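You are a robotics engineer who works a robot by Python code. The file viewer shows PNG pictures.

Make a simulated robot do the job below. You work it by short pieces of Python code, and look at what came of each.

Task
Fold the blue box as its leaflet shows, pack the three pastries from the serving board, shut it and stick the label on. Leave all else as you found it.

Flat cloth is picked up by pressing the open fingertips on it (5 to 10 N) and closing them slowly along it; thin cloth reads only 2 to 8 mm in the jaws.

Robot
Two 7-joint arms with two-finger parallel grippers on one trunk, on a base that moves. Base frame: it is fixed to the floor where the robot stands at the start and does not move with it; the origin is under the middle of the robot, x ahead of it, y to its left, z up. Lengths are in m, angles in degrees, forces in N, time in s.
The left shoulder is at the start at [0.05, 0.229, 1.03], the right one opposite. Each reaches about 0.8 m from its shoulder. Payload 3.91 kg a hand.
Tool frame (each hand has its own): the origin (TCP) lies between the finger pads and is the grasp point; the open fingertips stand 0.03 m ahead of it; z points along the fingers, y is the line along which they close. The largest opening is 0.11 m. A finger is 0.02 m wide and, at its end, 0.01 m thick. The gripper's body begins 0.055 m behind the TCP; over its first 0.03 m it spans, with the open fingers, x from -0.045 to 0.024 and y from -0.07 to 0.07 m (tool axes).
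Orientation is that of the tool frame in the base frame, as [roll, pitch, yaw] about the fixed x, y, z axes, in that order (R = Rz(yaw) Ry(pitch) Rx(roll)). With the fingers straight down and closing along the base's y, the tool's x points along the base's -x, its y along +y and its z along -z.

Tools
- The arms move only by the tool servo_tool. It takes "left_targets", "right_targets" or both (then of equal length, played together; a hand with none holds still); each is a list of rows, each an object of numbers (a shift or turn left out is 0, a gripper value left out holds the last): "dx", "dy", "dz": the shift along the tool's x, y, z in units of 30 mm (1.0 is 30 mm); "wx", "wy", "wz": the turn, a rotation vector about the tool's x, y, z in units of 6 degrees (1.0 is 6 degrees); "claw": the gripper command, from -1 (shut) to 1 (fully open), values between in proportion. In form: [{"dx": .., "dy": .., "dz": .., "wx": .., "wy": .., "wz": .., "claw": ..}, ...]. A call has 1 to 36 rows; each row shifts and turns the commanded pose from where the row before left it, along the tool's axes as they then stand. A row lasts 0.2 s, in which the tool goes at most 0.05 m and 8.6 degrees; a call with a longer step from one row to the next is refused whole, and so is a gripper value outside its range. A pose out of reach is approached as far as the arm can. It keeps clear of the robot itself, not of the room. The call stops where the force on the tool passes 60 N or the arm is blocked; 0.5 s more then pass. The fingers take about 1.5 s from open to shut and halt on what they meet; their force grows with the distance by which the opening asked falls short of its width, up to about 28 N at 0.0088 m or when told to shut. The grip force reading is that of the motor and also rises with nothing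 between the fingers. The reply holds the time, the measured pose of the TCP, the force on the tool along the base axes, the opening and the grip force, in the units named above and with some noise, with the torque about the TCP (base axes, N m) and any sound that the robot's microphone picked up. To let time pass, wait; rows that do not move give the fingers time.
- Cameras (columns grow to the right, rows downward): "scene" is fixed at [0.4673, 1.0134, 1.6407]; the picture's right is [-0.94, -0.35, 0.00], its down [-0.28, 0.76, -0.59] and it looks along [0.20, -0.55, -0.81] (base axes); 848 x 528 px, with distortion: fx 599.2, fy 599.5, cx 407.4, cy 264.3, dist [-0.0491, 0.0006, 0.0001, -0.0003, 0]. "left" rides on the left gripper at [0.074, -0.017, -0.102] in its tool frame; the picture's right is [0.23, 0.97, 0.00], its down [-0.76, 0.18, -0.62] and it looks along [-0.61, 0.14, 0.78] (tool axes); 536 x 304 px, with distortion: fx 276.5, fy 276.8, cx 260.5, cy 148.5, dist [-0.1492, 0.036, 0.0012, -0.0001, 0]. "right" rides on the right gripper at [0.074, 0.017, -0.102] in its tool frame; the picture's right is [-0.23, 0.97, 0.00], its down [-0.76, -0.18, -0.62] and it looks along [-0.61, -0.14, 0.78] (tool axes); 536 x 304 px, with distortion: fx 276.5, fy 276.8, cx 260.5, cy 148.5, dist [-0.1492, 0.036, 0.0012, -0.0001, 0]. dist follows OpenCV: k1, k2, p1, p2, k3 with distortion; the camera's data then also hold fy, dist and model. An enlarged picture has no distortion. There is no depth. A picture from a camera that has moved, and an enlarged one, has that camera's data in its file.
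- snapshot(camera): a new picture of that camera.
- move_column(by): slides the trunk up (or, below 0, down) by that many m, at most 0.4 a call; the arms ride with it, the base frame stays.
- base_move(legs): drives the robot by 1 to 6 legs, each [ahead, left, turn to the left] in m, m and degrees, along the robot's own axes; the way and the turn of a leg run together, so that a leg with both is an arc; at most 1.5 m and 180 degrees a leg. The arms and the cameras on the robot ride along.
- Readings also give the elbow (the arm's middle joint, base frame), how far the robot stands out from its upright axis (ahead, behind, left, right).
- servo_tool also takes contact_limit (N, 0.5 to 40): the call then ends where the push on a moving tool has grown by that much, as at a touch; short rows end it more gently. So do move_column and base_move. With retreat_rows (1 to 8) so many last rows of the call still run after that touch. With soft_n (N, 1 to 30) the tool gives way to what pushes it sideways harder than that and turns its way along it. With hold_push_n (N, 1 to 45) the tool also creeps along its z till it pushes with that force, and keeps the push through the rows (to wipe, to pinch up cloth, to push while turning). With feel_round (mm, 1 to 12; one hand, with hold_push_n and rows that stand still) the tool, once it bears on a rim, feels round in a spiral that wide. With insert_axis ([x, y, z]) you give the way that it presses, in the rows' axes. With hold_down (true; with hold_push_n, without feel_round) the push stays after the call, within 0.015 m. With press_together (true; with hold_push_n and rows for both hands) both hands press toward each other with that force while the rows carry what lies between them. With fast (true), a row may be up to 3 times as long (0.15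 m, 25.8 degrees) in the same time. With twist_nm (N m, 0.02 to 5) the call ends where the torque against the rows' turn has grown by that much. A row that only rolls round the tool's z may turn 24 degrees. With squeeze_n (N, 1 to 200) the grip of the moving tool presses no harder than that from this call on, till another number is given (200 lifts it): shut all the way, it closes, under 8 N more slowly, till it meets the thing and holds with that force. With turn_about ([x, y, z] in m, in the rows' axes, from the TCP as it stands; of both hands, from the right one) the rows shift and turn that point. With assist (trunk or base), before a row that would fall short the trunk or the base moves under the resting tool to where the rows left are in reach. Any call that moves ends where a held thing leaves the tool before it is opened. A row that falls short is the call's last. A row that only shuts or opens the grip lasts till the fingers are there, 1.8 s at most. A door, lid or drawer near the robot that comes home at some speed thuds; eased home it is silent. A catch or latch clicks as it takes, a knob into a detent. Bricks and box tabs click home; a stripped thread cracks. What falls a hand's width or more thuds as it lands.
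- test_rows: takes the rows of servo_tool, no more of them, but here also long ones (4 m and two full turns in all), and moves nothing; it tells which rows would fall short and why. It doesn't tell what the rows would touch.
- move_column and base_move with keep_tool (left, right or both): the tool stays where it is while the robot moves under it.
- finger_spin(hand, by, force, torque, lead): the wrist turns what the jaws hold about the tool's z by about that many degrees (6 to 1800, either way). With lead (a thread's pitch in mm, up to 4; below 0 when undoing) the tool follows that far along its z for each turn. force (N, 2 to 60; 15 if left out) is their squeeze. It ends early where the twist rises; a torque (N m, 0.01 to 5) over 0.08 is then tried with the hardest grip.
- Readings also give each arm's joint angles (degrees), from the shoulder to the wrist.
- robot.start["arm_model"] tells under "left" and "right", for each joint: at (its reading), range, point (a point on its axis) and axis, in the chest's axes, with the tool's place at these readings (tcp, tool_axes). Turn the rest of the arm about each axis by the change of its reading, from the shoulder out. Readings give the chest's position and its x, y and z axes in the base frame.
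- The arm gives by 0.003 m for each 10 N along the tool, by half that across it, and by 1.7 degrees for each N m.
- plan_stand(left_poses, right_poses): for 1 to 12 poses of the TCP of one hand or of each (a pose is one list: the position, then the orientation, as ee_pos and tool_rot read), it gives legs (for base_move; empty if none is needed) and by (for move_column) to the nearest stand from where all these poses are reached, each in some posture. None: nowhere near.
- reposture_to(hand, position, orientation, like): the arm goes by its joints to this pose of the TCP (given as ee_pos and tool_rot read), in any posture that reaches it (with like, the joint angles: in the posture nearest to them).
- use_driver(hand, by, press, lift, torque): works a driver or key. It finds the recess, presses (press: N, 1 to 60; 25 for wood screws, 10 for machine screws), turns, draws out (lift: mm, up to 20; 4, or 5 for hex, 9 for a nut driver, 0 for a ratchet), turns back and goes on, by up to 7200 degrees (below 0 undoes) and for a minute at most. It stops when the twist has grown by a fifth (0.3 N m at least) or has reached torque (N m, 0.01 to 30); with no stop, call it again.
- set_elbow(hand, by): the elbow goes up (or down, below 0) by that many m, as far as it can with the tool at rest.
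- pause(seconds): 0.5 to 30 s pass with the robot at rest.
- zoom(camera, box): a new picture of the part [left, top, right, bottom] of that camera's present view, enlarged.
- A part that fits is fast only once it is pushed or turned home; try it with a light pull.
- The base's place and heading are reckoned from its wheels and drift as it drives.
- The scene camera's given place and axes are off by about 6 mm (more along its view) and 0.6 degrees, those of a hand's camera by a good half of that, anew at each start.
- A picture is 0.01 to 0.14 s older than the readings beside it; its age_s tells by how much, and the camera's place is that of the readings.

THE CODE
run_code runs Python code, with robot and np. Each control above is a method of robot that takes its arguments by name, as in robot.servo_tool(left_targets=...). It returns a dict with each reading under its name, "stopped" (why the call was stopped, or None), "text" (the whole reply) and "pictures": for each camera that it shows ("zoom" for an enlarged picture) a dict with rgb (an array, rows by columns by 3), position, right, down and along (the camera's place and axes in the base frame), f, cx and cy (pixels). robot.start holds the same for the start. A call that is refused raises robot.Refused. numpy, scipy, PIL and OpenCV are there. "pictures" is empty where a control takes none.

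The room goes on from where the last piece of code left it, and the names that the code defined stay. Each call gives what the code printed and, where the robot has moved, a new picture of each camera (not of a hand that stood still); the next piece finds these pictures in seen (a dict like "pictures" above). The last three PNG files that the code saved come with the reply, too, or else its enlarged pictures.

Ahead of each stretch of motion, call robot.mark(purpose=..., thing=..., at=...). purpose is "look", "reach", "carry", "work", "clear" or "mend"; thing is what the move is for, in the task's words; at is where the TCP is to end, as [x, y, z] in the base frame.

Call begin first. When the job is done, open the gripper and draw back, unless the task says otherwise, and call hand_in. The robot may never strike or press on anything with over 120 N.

Request:
begin()

```text
The code runs in /workdir/runs/start0.
clock: 0.0
left_ee_pos: [0.4773, 0.2976, 0.9665]
left_tool_rot: [180.0, 0.0, 180.0]
left_ft_force: [0.4, 0.2, 0.2]
left_torque: [-0.01, -0.02, 0.01]
left_width: 0.1098
left_grasp_force: 0.0
left_joint angles: [87.4, 51.4, -62.8, 92.6, 89.4, -115.2, 40.6]
left_elbow: [0.2553, 0.4582, 1.0285]
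right_ee_pos: [0.3955, -0.1325, 0.9626]
right_tool_rot: [179.9, 0.1, 179.9]
right_ft_force: [0.6, -0.7, -0.2]
right_torque: [-0.01, 0.0, 0.01]
right_width: 0.1099
right_grasp_force: 0.0
right_joint angles: [89.8, 36.0, -66.1, 110.8, -81.3, 112.2, -103.4]
right_elbow: [0.312, -0.3989, 1.0382]
trunk travel left (down, up): [-0.25, 0.253]
robot x, y, heading: [0.0033, 0.0005, -0.0]
stands out: [0.525, 0.295, 0.531, 0.464]
chest position: [-0.0002, 0.0008, 1.0302]
chest axes: [[1.0, 0.0, 0.0], [0.0, 1.0, 0.0], [0.0, 0.0, 1.0]]
at 0 s; pictures: scene, right, left
```

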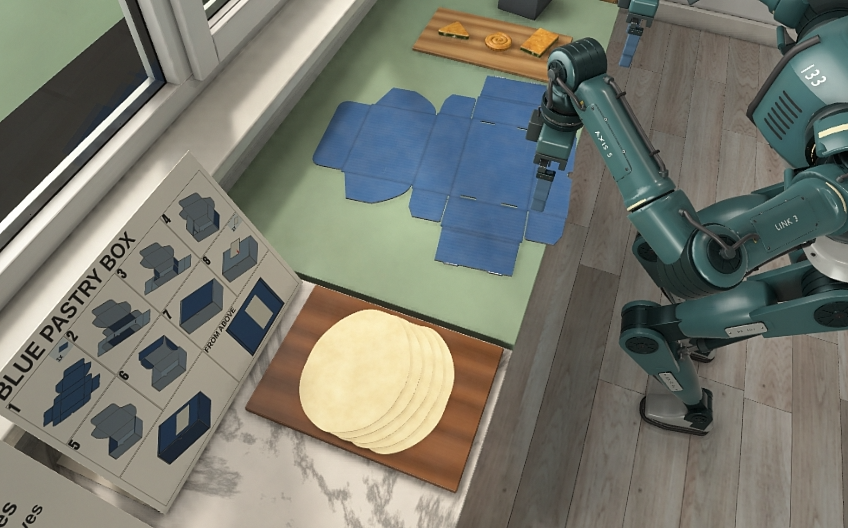

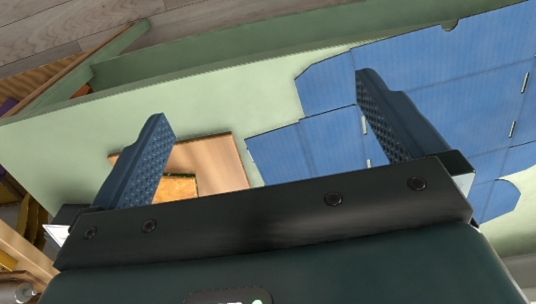

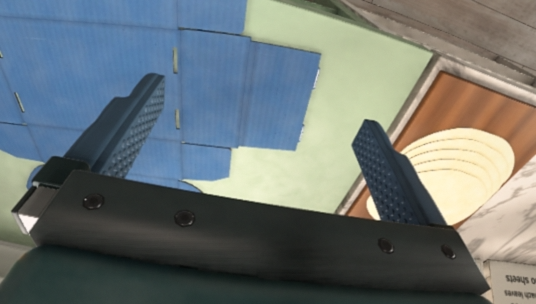

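```python
import json
print({k:(v if k!='pictures' else None) for k,v in robot.start.items()})
from PIL import Image
def save(r,name,key='zoom'):
    Image.fromarray(np.asarray(r['pictures'][key]['rgb']).astype(np.uint8)).save(name)
r=robot.zoom(camera='scene',box=[0,140,310,520]); save(r,'z1.png'); print(r['pictures']['zoom']['rgb'].shape)
r=robot.zoom(camera='scene',box=[300,60,600,290]); save(r,'z2.png')
r=robot.zoom(camera='scene',box=[400,0,640,110]); save(r,'z3.png')
```

```text
{'stopped': None, 'text': 'clock: 0.0\nleft_ee_pos: [0.4773, 0.2976, 0.9665]\nleft_tool_rot: [180.0, 0.0, 180.0]\nleft_ft_force: [0.4, 0.2, 0.2]\nleft_torque: [-0.01, -0.02, 0.01]\nleft_width: 0.1098\nleft_grasp_force: 0.0\nleft_joint angles: [87.4, 51.4, -62.8, 92.6, 89.4, -115.2, 40.6]\nleft_elbow: [0.2553, 0.4582, 1.0285]\nright_ee_pos: [0.3955, -0.1325, 0.9626]\nright_tool_rot: [179.9, 0.1, 179.9]\nright_ft_force: [0.6, -0.7, -0.2]\nright_torque: [-0.01, 0.0, 0.01]\nright_width: 0.1099\nright_grasp_force: 0.0\nright_joint angles: [89.8, 36.0, -66.1, 110.8, -81.3, 112.2, -103.4]\nright_elbow: [0.312, -0.3989, 1.0382]\ntrunk travel left (down, up): [-0.25, 0.253]\nrobot x, y, heading: [0.0033, 0.0005, -0.0]\nstands out: [0.525, 0.295, 0.531, 0.464]\nchest position: [-0.0002, 0.0008, 1.0302]\nchest axes: [[1.0, 0.0, 0.0], [0.0, 1.0, 0.0], [0.0, 0.0, 1.0]]', 'clock': 0.0, 'left_ee_pos': [0.4773, 0.2976, 0.9665], 'left_tool_rot': [180.0, 0.0, 180.0], 'left_ft_force': [0.4, 0.2, 0.2], 'left_torque': [-0.01, -0.02, 0.01], 'left_width': 0.1098, 'left_grasp_force': 0.0, 'left_joint angles': [87.4, 51.4, -62.8, 92.6, 89.4, -115.2, 40.6], 'left_elbow': [0.2553, 0.4582, 1.0285], 'right_ee_pos': [0.3955, -0.1325, 0.9626], 'right_tool_rot': [179.9, 0.1, 179.9], 'right_ft_force': [0.6, -0.7, -0.2], 'right_torque':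 [-0.01, 0.0, 0.01], 'right_width': 0.1099, 'right_grasp_force': 0.0, 'right_joint angles': [89.8, 36.0, -66.1, 110.8, -81.3, 112.2, -103.4], 'right_elbow': [0.312, -0.3989, 1.0382], 'trunk travel left (down, up)': [-0.25, 0.253], 'robot x, y, heading': [0.0033, 0.0005, -0.0], 'stands out': [0.525, 0.295, 0.531, 0.464], 'chest position': [-0.0002, 0.0008, 1.0302], 'chest axes': [[1.0, 0.0, 0.0], [0.0, 1.0, 0.0], [0.0, 0.0, 1.0]], 'pictures': None, 'arm_model': {'left': {'at': [87.37, 51.42, -62.82, 92.6, 89.41, -115.17, 40.65], 'range': [[-66.0, 170.0], [-23.0, 147.0], [-147.0, 147.0], [2.0, 144.0], [-164.0, 164.0], [-115.0, 115.0], [-172.0, 172.0]], 'point': [[0.05, 0.1646, 0.0], [0.05, 0.229, 0.0], [0.1079, 0.3017, -0.0027], [0.2574, 0.4603, -0.0004], [0.3364, 0.4188, 0.0402], [0.4765, 0.2985, 0.127], [0.4765, 0.2985, 0.072]], 'axis': [[0.0, -1.0, 0.0], [0.0459, 0.0, 0.9989], [-0.6229, -0.7818, 0.0286], [0.3159, -0.2849, -0.905], [-0.6867, 0.5896, -0.4253], [-0.6514, -0.7587, 0.0001], [0.0, 0.0001, 1.0]], 'slides': [False, False, False, False, False, False, False], 'tcp': [0.4765, 0.2985, -0.063], 'tool_axes': [[-1.0, 0.0, 0.0], [0.0, 1.0, -0.0001], [0.0, -0.0001, -1.0]]}, 'right': {'at': [89.8, 35.97, -66.1, 110.84, -81.25, 112.22, -103.43], 'range': [[-66.0, 170.0], [-23.0, 147.0], [-147.0, 147.0], [2.0, 144.0], [-164.0, 164.0], [-115.0, 115.0], [-172.0, 172.0]], 'point': [[0.05, -0.1646, 0.0], [0.05, -0.229, 0.0], [0.1253, -0.2836, -0.0003], [0.3117, -0.3963, 0.0072], [0.3513, -0.3156, 0.0463], [0.3952, -0.1319, 0.1234], [0.3952, -0.1319, 0.0684]], 'axis': [[0.0, -1.0, 0.0], [-0.0035, 0.0, -1.0], [0.8093, -0.5874, -0.0028], [-0.2348, -0.3279, 0.9151], [0.2152, 0.9005, 0.3779], [-0.9726, 0.2325, -0.0001], [0.0001, -0.0002, -1.0]], 'slides': [False, False, False, False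, False, False, False], 'tcp': [0.3952, -0.1319, -0.0666], 'tool_axes': [[-1.0, 0.0003, -0.0001], [0.0003, 1.0, -0.0002], [0.0001, -0.0002, -1.0]]}}}
(527, 848, 3)
at 0 s; pictures: z1.png, z2.png, z3.png
```

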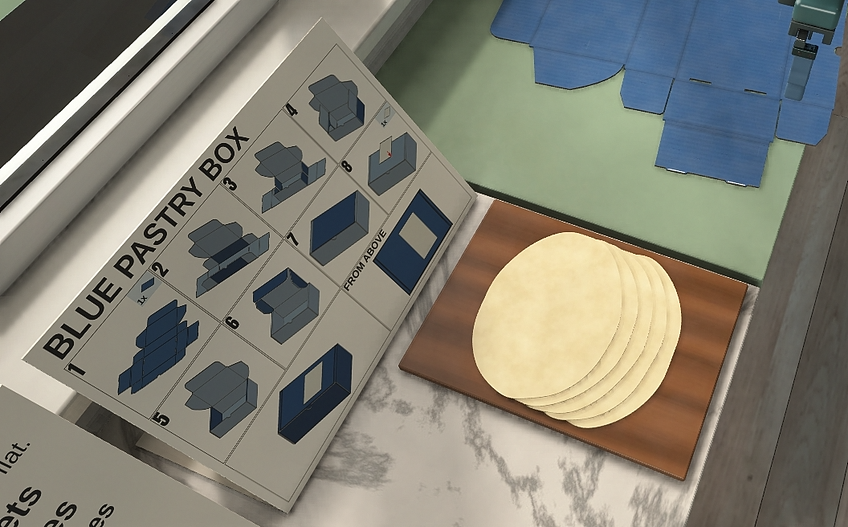

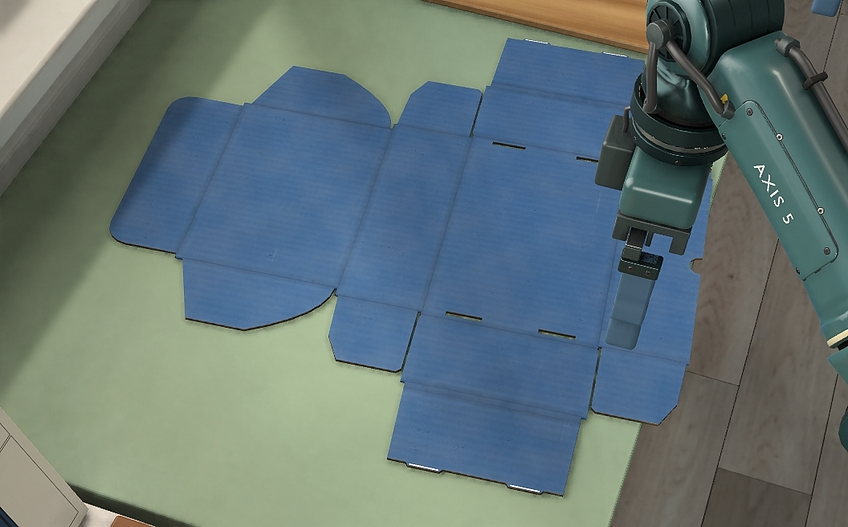

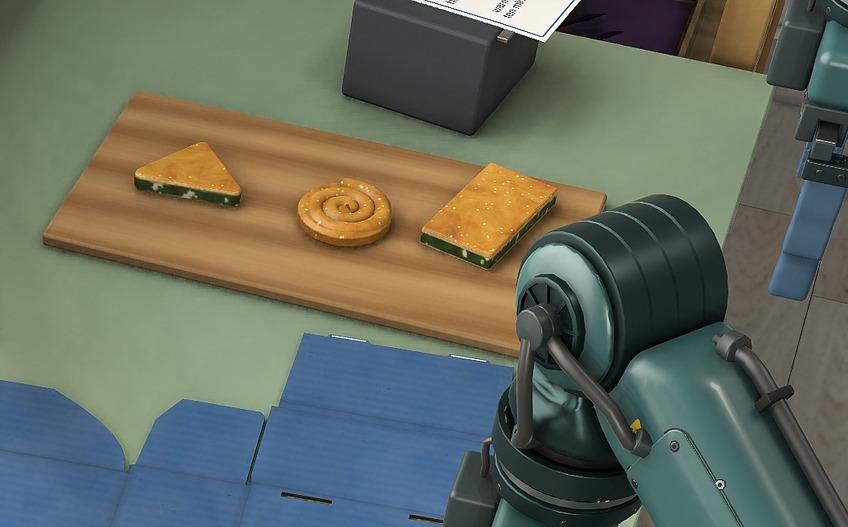

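```python
import cv2
r=robot.zoom(camera='scene',box=[30,290,180,470]); save(r,'z1.png'); 
print({k:v for k,v in r['pictures']['zoom'].items() if k!='rgb'})
r=robot.zoom(camera='scene',box=[120,180,290,340]); save(r,'z2.png')
r=robot.zoom(camera='scene',box=[120,260,300,480]); save(r,'z3.png')
print({k:v for k,v in robot.start['pictures']['scene'].items() if k!='rgb'})
print({k:v for k,v in robot.start['pictures']['left'].items() if k!='rgb'})
```

```text
{'position': array([0.4673, 1.0134, 1.6407]), 'right': array([-0.9385, -0.3454,  0.    ]), 'down': array([-0.2788,  0.7575, -0.5903]), 'along': array([ 0.2039, -0.554 , -0.8072]), 'f': 1704.8, 'cx': 1300.6, 'cy': -73.7, 'age_s': 0.017}
{'position': array([0.4673, 1.0134, 1.6407]), 'right': array([-0.9385, -0.3454,  0.    ]), 'down': array([-0.2788,  0.7575, -0.5903]), 'along': array([ 0.2039, -0.554 , -0.8072]), 'f': 599.2, 'cx': 407.4, 'cy': 264.3, 'fy': 599.5, 'dist': array([-0.0491,  0.0006,  0.0001, -0.0003,  0.    ]), 'model': 'radial', 'age_s': 0.017}
{'position': array([0.4019, 0.2826, 1.0692]), 'right': array([-2.258e-01,  9.742e-01, -5.000e-04]), 'down': array([0.7617, 0.1768, 0.6234]), 'along': array([ 0.6073,  0.1404, -0.782 ]), 'f': 276.5, 'cx': 260.5, 'cy': 148.5, 'fy': 276.8, 'dist': array([-1.492e-01,  3.600e-02,  1.200e-03, -1.000e-04,  0.000e+00]), 'model': 'radial', 'age_s': 0.032}
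at 0 s; pictures: z1.png, z2.png, z3.png
```

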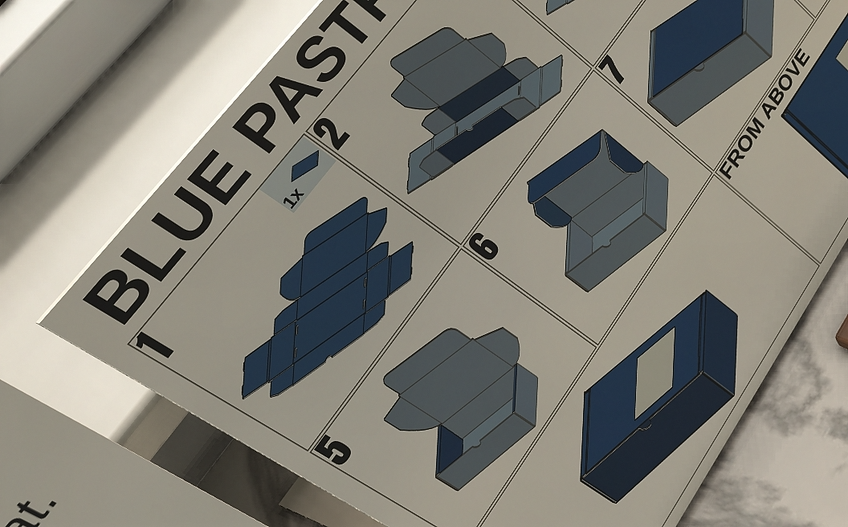

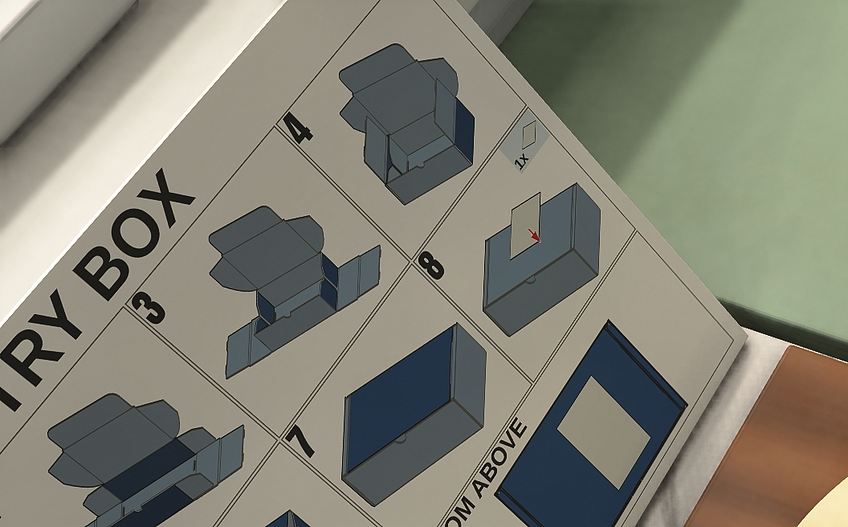

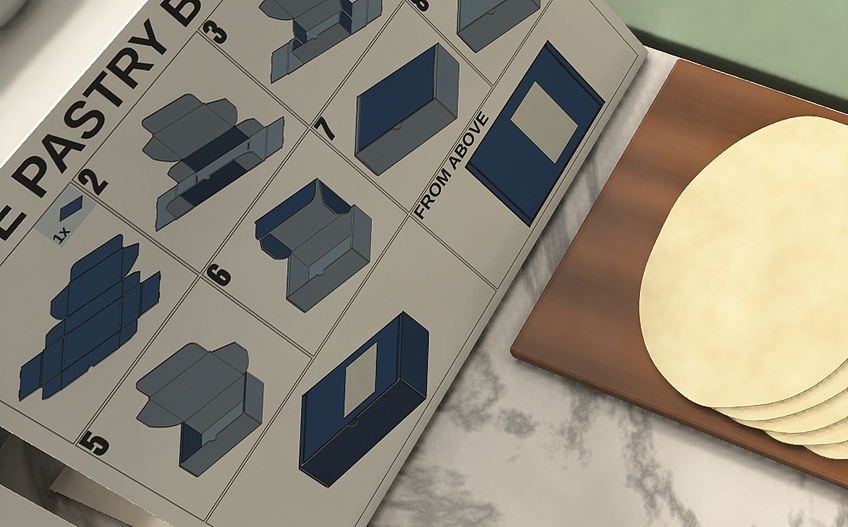

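```python
def ray(c,u,v):
    u=np.atleast_1d(np.asarray(u,float)); v=np.atleast_1d(np.asarray(v,float))
    f=c['f']; fy=c.get('fy',f)
    if 'dist' in c and c['dist'] is not None:
        K=np.array([[f,0,c['cx']],[0,fy,c['cy']],[0,0,1]])
        p=cv2.undistortPointsIter(np.stack([u,v],1).reshape(-1,1,2),K,np.asarray(c['dist'],float),None,None,(3,50,1e-9)).reshape(-1,2)
    else:
        p=np.stack([(u-c['cx'])/f,(v-c['cy'])/fy],1)
    d=p[:,:1]*np.asarray(c['right'])+p[:,1:]*np.asarray(c['down'])+np.asarray(c['along'])
    return d/np.linalg.norm(d,axis=1,keepdims=True)
def onz(c,u,v,z):
    d=ray(c,u,v); o=np.asarray(c['position'])
    return (o+d*((z-o[2])/d[:,2:3])).squeeze()
def proj(c,P):
    P=np.asarray(P,float).reshape(-1,3)-np.asarray(c['position'])
    x=P@np.asarray(c['right']);y=P@np.asarray(c['down']);z=P@np.asarray(c['along'])
    x=x/z;y=y/z
    if 'dist' in c and c['dist'] is not None:
        k1,k2,p1,p2,k3=c['dist']; r2=x*x+y*y; s=1+k1*r2+k2*r2*r2+k3*r2**3
        x,y=x*s+2*p1*x*y+p2*(r2+2*x*x), y*s+p1*(r2+2*y*y)+2*p2*x*y
    return np.stack([c['f']*x+c['cx'],c.get('fy',c['f'])*y+c['cy']],1)
def Z(cam,box): return robot.zoom(camera=cam,box=[float(b) for b in box])['pictures']['zoom']
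def sv(a,name): Image.fromarray(np.asarray(a).astype(np.uint8)).save(name)
c0=Z('scene',[0,140,310,520])
cor=np.array([[23,358],[320,17],[476,193],[290,513]],float)
W,H=1600,1150
Hm=cv2.getPerspectiveTransform(np.float32([[0,0],[W,0],[W,H],[0,H]]),np.float32(cor))
uu,vv=np.meshgrid(np.arange(W),np.arange(H))
pp=cv2.perspectiveTransform(np.stack([uu,vv],-1).reshape(-1,1,2).astype(np.float64),Hm).reshape(-1,2)
D=ray(c0,pp[:,0],pp[:,1])
out=np.zeros((H*W,3),np.uint8); 
for bx in [0,85,170]:
  for by in range(140,520,60):
    b=[bx,by,bx+141,min(by+88,528)]
    try: c=Z('scene',b)
    except Exception as e: print(e); continue
    q=proj(c,np.asarray(c['position'])+D)
    h,w=c['rgb'].shape[:2]
    m=(q[:,0]>3)&(q[:,0]<w-4)&(q[:,1]>3)&(q[:,1]<h-4)
    im=cv2.remap(np.asarray(c['rgb']).astype(np.uint8),q[:,0].reshape(H,W).astype(np.float32),q[:,1].reshape(H,W).astype(np.float32),cv2.INTER_CUBIC).reshape(-1,3)
    out[m]=im[m]
out=out.reshape(H,W,3)
o2=np.clip((out/255.)**0.7*300,0,255)
sv(o2,'leaf.png'); sv(o2[130:830,:800],'leafA.png'); sv(o2[130:830,800:],'leafB.png')
```

```text
at 0 s; pictures: leaf.png, leafA.png, leafB.png
```

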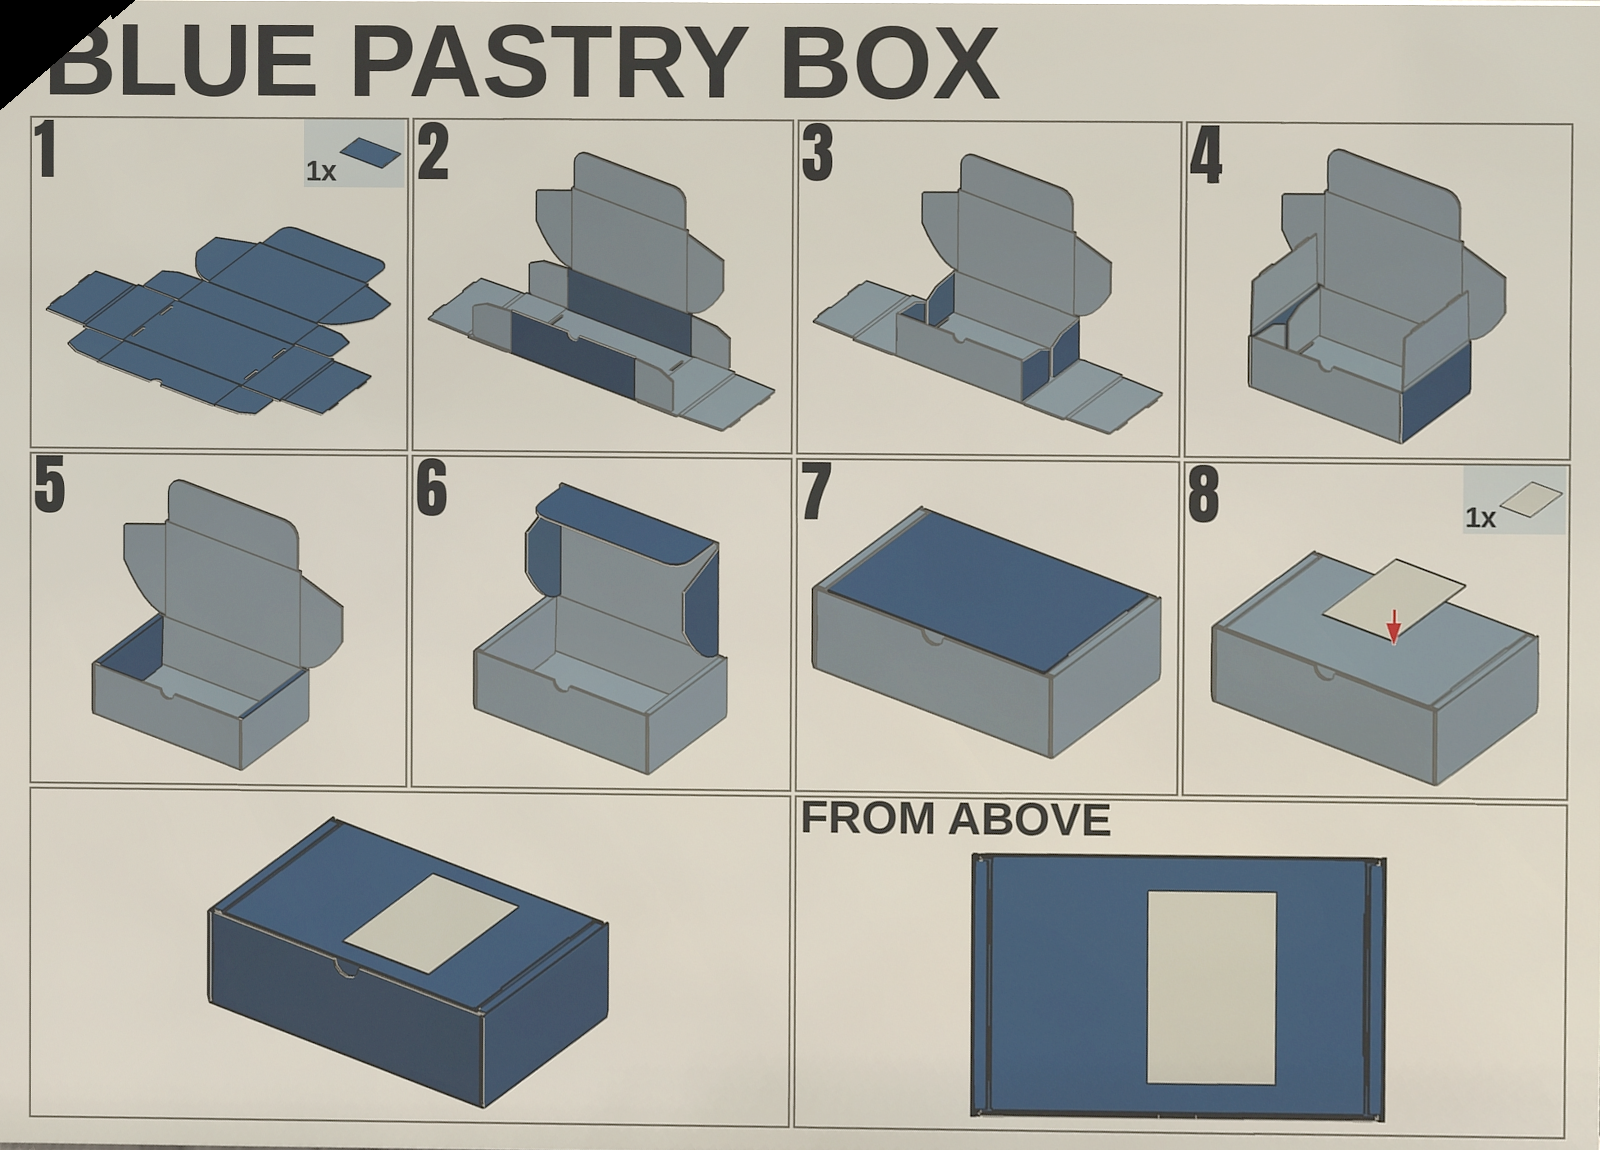

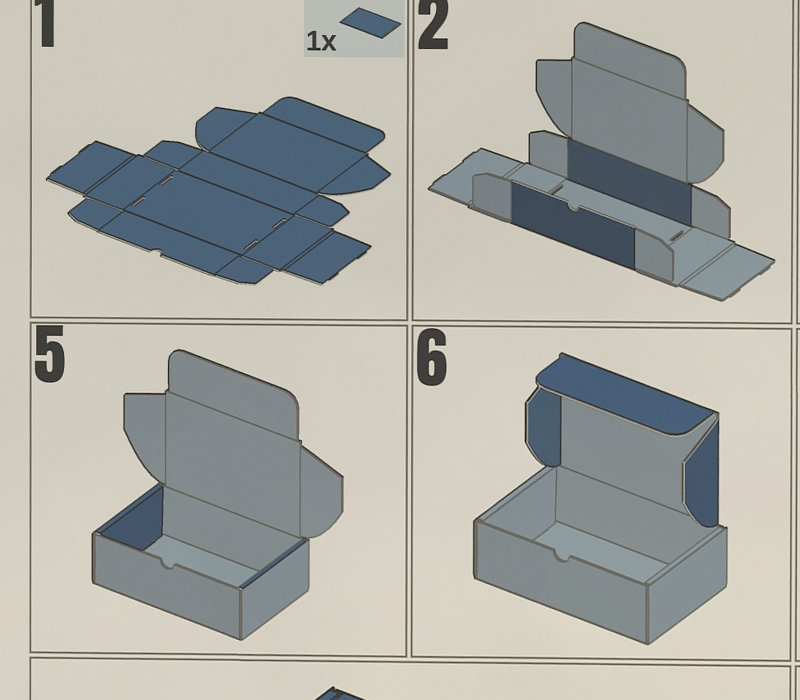

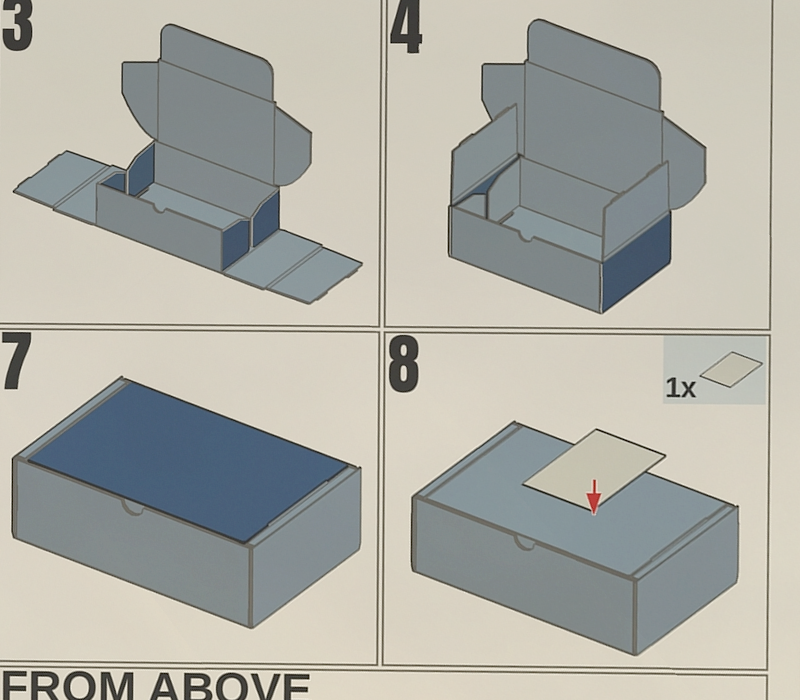

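```python
cS=robot.start['pictures']['scene']; cL=robot.start['pictures']['left']; cR=robot.start['pictures']['right']
zL=Z('left',[0,0,340,200]); sv(zL['rgb'],'z1.png')
zR=Z('right',[230,0,536,200]); sv(zR['rgb'],'z2.png')
zS=Z('scene',[400,170,590,290]); sv(zS['rgb'],'z3.png')
for c in (zL,zR,zS): print({k:v for k,v in c.items() if k!='rgb'},c['rgb'].shape)
```

```text
{'position': array([0.4019, 0.2826, 1.0692]), 'right': array([-2.258e-01,  9.742e-01, -5.000e-04]), 'down': array([0.7617, 0.1768, 0.6234]), 'along': array([ 0.6073,  0.1404, -0.782 ]), 'f': 363.0, 'cx': 413.3, 'cy': 229.5, 'age_s': 0.032} (306, 536, 3)
{'position': array([ 0.3203, -0.1141,  1.0648]), 'right': array([ 2.265e-01,  9.740e-01, -4.000e-04]), 'down': array([ 0.7621, -0.177 ,  0.6228]), 'along': array([ 0.6066, -0.1414, -0.7824]), 'f': 360.4, 'cx': 109.1, 'cy': 229.2, 'age_s': 0.029} (306, 536, 3)
{'position': array([0.4673, 1.0134, 1.6407]), 'right': array([-0.9385, -0.3454,  0.    ]), 'down': array([-0.2788,  0.7575, -0.5903]), 'along': array([ 0.2039, -0.554 , -0.8072]), 'f': 2616.9, 'cx': 38.8, 'cy': 414.1, 'age_s': 0.017} (527, 848, 3)
at 0 s; pictures: z1.png, z2.png, z3.png
```

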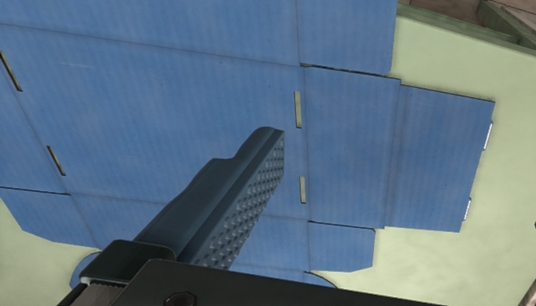

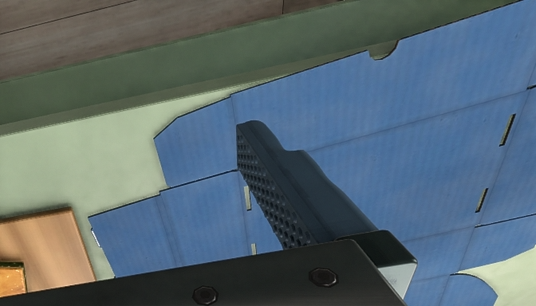

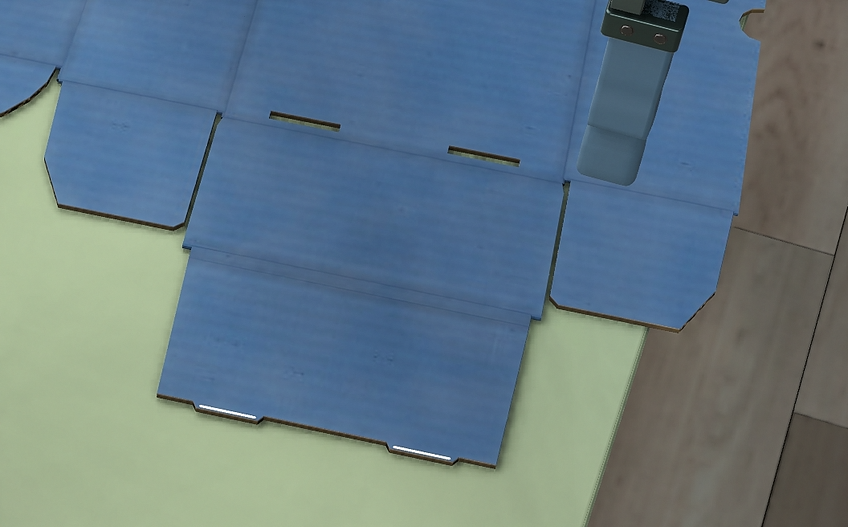

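```python
def tri(*obs):
    A=np.zeros((3,3));b=np.zeros(3);L=[]
    for c,u,v in obs:
        d=ray(c,u,v)[0];o=np.asarray(c['position']);M=np.eye(3)-np.outer(d,d);A+=M;b+=M@o;L.append((M,o))
    p=np.linalg.solve(A,b)
    return p.round(4),[round(float(np.linalg.norm(M@(p-o))),4) for M,o in L]
print(tri((zS,158,395),(zL,461,232)))
print(tri((zS,496,465),(zL,495,101)))
print(tri((zS,567,182),(zL,301,64)))
print(tri((zS,219,113),(zL,309,221)))
print(tri((zS,484,157),(zL,298,109),(zR,507,130)))
print(tri((zS,305,122),(zL,303,190),(zR,482,200)))
print(tri((zL,298,109),(zR,507,130)))
print(tri((zL,303,190),(zR,482,200)))
def topview(cams,z,x0,x1,y0,y1,s):
    # image: up = +x, left = +y
    xs=np.arange(x1,x0,-s); ys=np.arange(y1,y0,-s)
    Y,X=np.meshgrid(ys,xs); P=np.stack([X,Y,np.full_like(X,z)],-1).reshape(-1,3)
    out=np.zeros((len(P),3),np.uint8)
    for c in cams:
        q=proj(c,P); h,w=c['rgb'].shape[:2]
        m=(q[:,0]>1)&(q[:,0]<w-2)&(q[:,1]>1)&(q[:,1]<h-2)&(((P-c['position'])@c['along'])>0)
        im=cv2.remap(np.asarray(c['rgb']).astype(np.uint8),q[:,0].reshape(X.shape).astype(np.float32),q[:,1].reshape(X.shape).astype(np.float32),cv2.INTER_CUBIC).reshape(-1,3)
        out[m]=im[m]
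    return out.reshape(X.shape+(3,))
def grid(im,x0,x1,y0,y1,s,st=0.05):
    im=np.ascontiguousarray(im.copy())
    for x in np.arange(np.ceil(x0/st)*st,x1,st):
        r=int(round((x1-x)/s)); 
        for c_ in range(0,im.shape[1],12): cv2.line(im,(c_,r),(c_+1,r),(255,255,0),1)
        cv2.putText(im,'%.2f'%x,(2,r-2),0,0.4,(255,0,0),1)
    for y in np.arange(np.ceil(y0/st)*st,y1,st):
        c_=int(round((y1-y)/s))
        for r in range(0,im.shape[0],12): cv2.line(im,(c_,r),(c_,r+1),(255,255,0),1)
        cv2.putText(im,'%.2f'%y,(c_+2,12),0,0.4,(255,0,0),1)
    return im
tiles=[Z('scene',[bx,by,bx+141,by+88]) for bx in (280,400,510) for by in (0,70,140,210)]
```

```text
(array([0.6403, 0.3878, 0.7609]), [0.0065, 0.0065])
(array([0.4973, 0.3725, 0.7618]), [0.0074, 0.0074])
(array([0.5064, 0.2085, 0.7559]), [0.0076, 0.0076])
(array([0.6683, 0.2218, 0.7534]), [0.0062, 0.0062])
(array([0.5413, 0.2077, 0.7533]), [0.012, 0.0035, 0.0086])
(array([0.6238, 0.2164, 0.7537]), [0.0117, 0.0018, 0.01])
(array([0.5363, 0.21  , 0.7508]), [0.0027, 0.0027])
(array([0.6183, 0.2184, 0.752 ]), [0.0041, 0.0041])
at 0 s; pictures: 042_zoom.png, 043_zoom.png, 044_zoom.png
```

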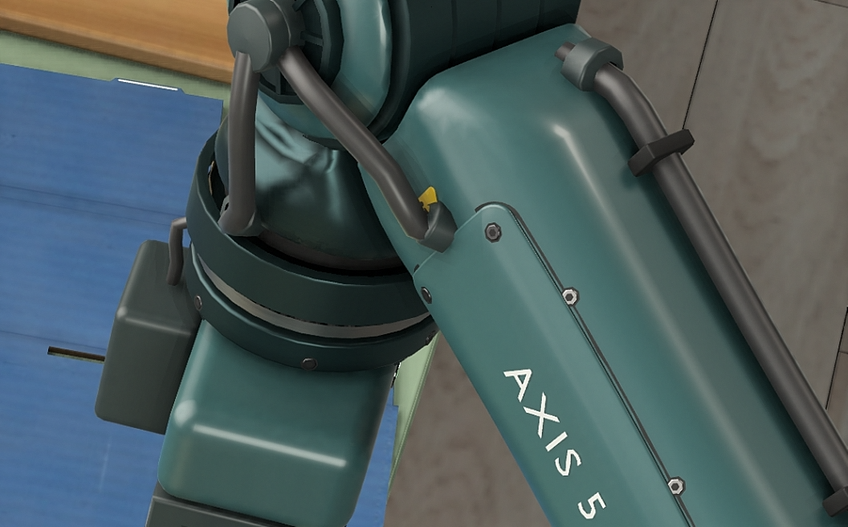

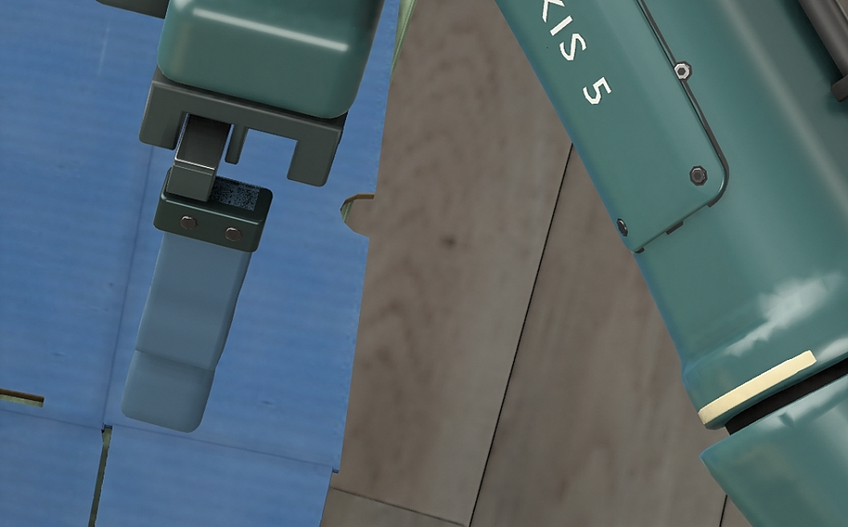

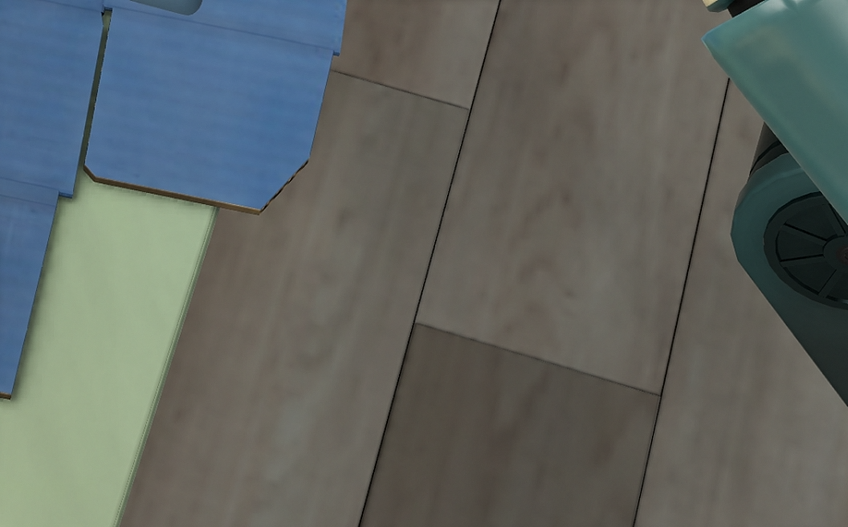

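```python
ext=(0.38,1.08,-0.55,0.48); s=0.0007
tv=topview([cS]+tiles,0.753,*ext,s); sv(grid(tv,*ext,s),'top.png')
ext2=(0.38,0.80,-0.35,0.48)
tv=topview([cL],0.753,*ext2,s); tv2=topview([cR],0.753,*ext2,s)
sv(np.vstack([grid(tv,*ext2,s),grid(tv2,*ext2,s)]),'top2.png')
c=Z('scene',[500,130,640,218]); im=np.ascontiguousarray(c['rgb']).astype(np.uint8)
for dx in(-.01,.01):
  for dy in (.055,.065,-.055,-.065):
    q=proj(c,[0.4773+dx,0.2976+dy,0.9365])[0]; cv2.circle(im,(int(q[0]),int(q[1])),2,(255,0,0),-1)
c2=Z('scene',[570,0,710,88]); im2=np.ascontiguousarray(c2['rgb']).astype(np.uint8)
for dx in(-.01,.01):
  for dy in (.055,.065,-.055,-.065):
    q=proj(c2,[0.3955+dx,-0.1325+dy,0.9326])[0]; cv2.circle(im2,(int(q[0]),int(q[1])),2,(255,0,0),-1)
sv(np.vstack([im,im2]),'fing.png')
```

```text
at 0 s; pictures: top.png, top2.png, fing.png
```

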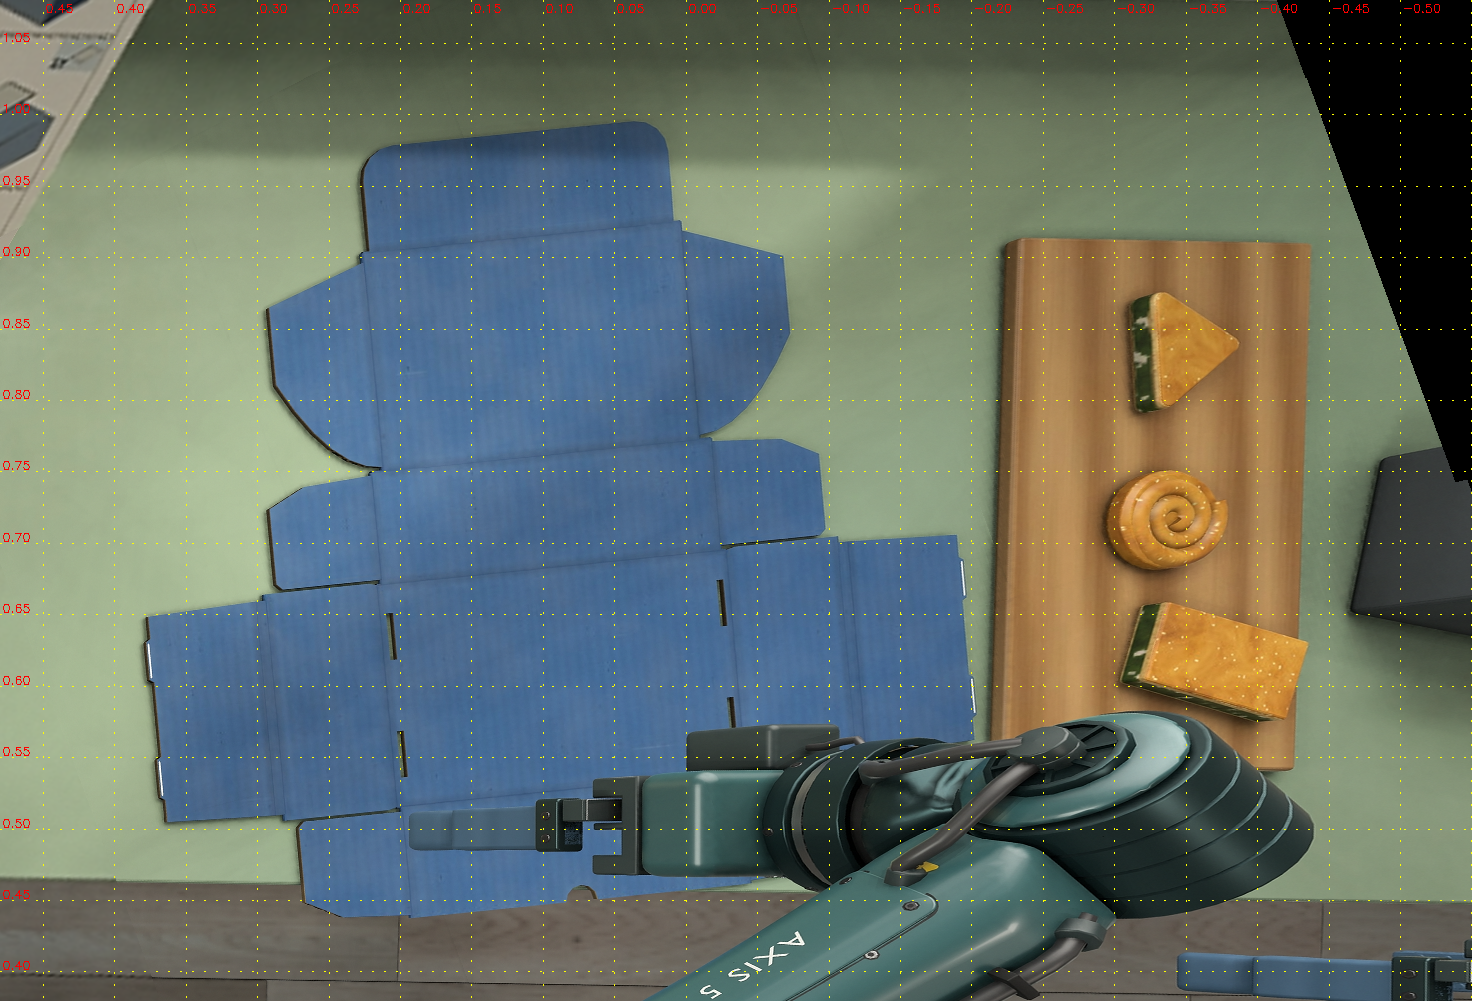

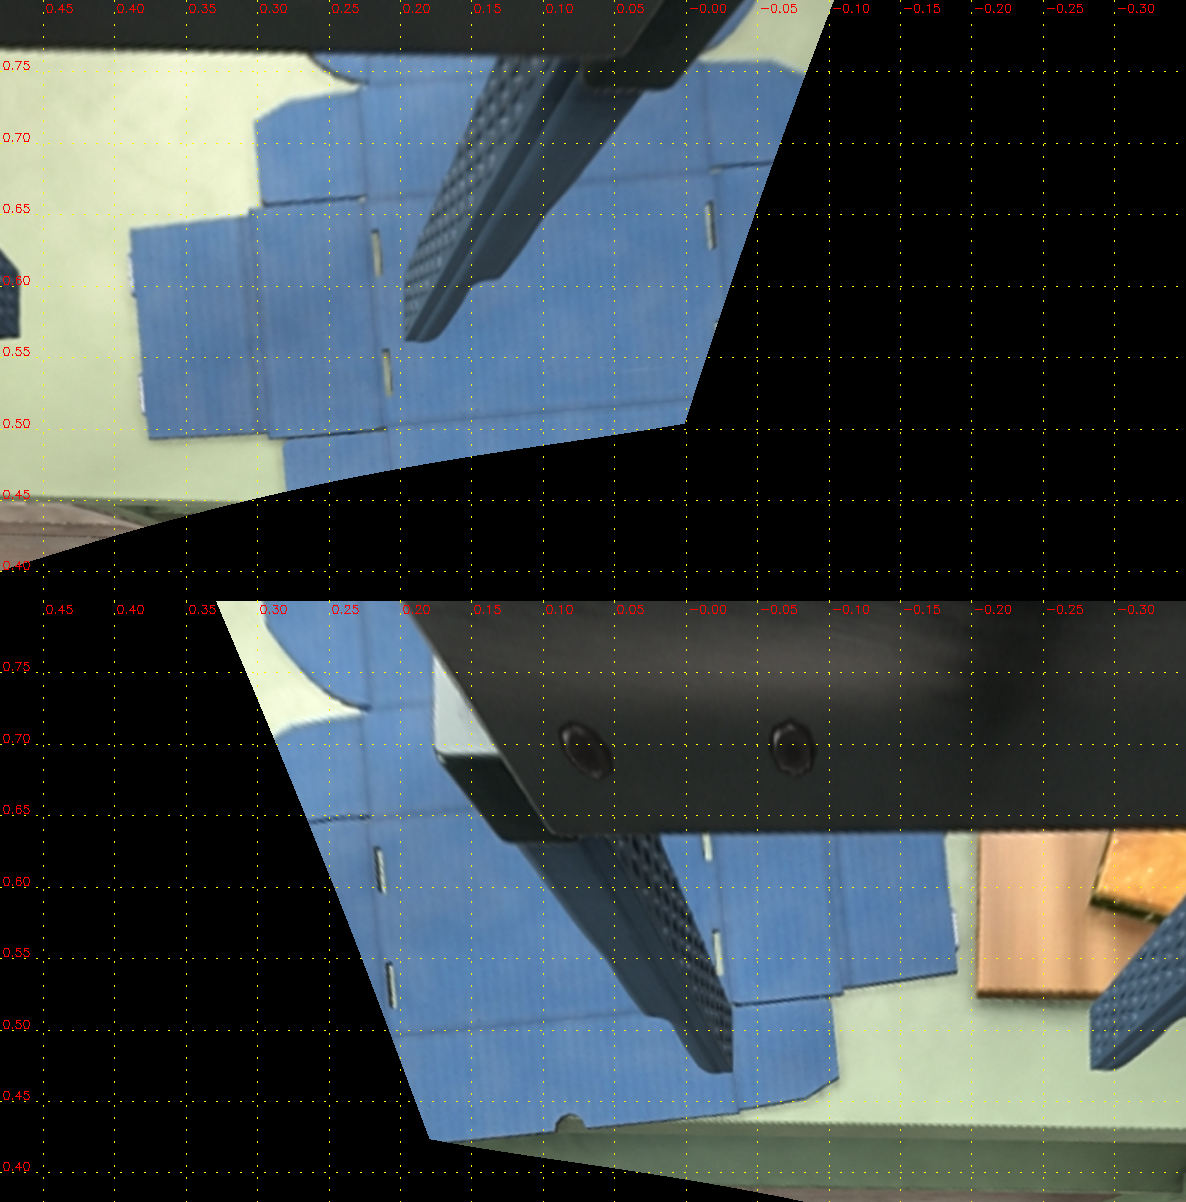

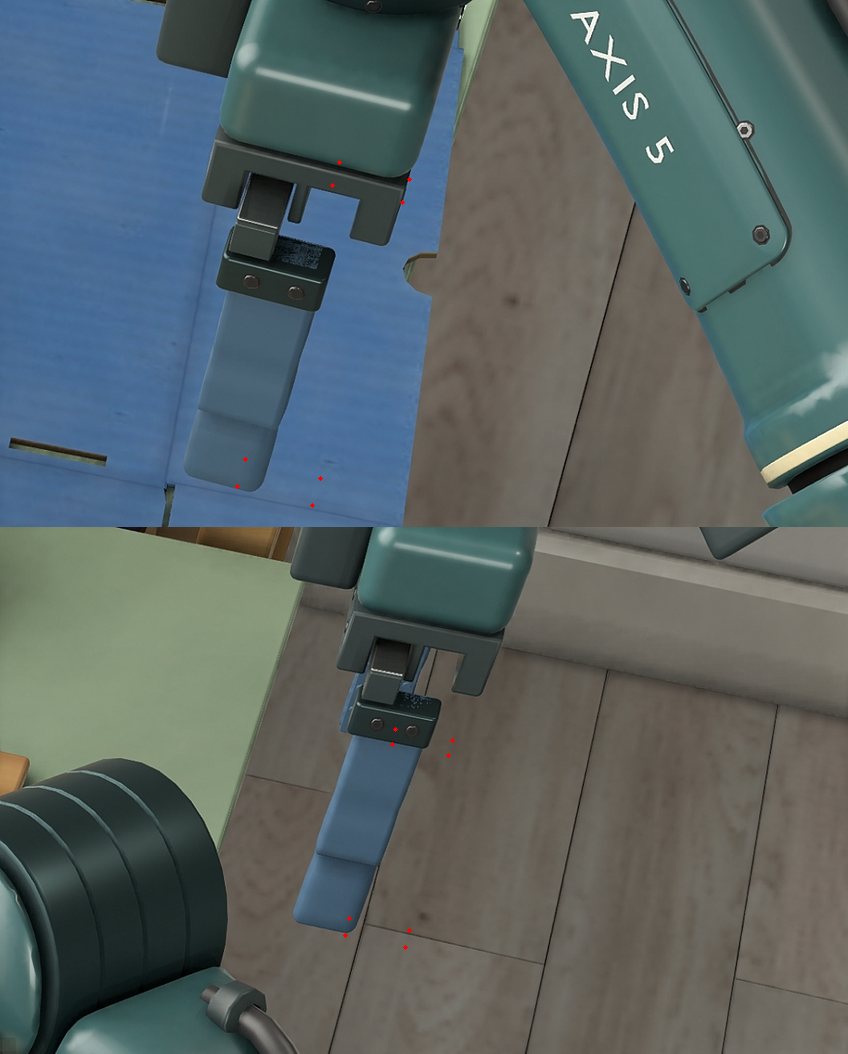

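```python
a=Z('scene',[425,235,535,290]); b=Z('scene',[335,160,455,230]); c=Z('scene',[305,80,425,175])
sv(a['rgb'],'z1.png');sv(b['rgb'],'z2.png');sv(c['rgb'],'z3.png')
print(a['f'],b['f'],c['f'])
```

```text
4604.9 4224.8 3289.0
at 0 s; pictures: z1.png, z2.png, z3.png
```

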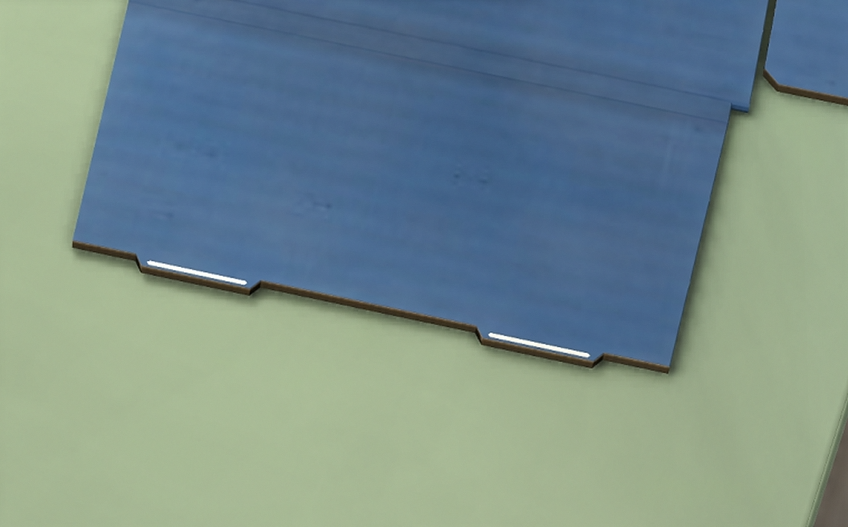

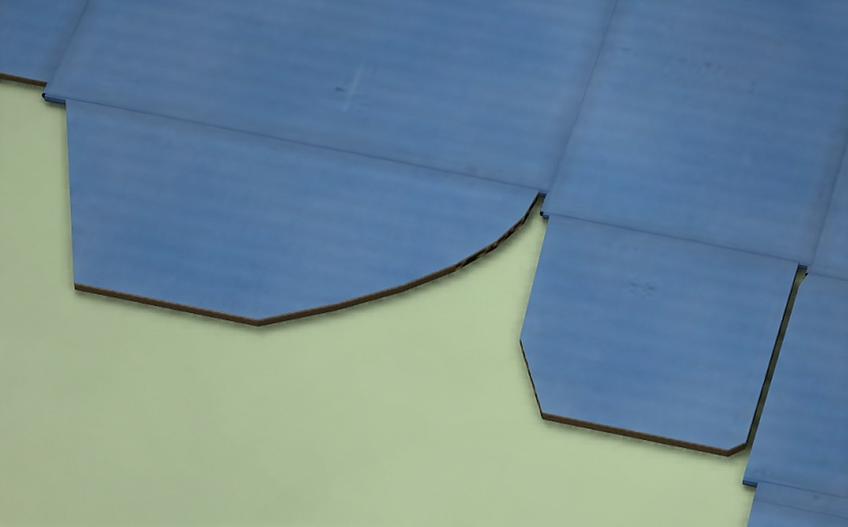

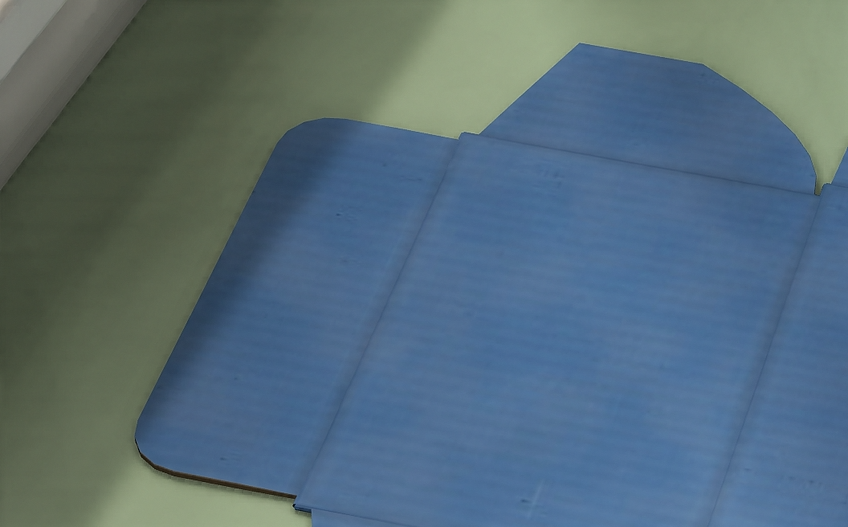

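```python
a=Z('left',[215,25,345,160]); b=Z('right',[0,170,140,290]); c=Z('right',[280,0,480,120])
for k,n in ((a,'z1.png'),(b,'z2.png'),(c,'z3.png')): sv(cv2.resize(np.asarray(k['rgb']).astype(np.uint8),None,fx=2,fy=2,interpolation=cv2.INTER_CUBIC),n)
```

```text
at 0 s; pictures: z1.png, z2.png, z3.png
```

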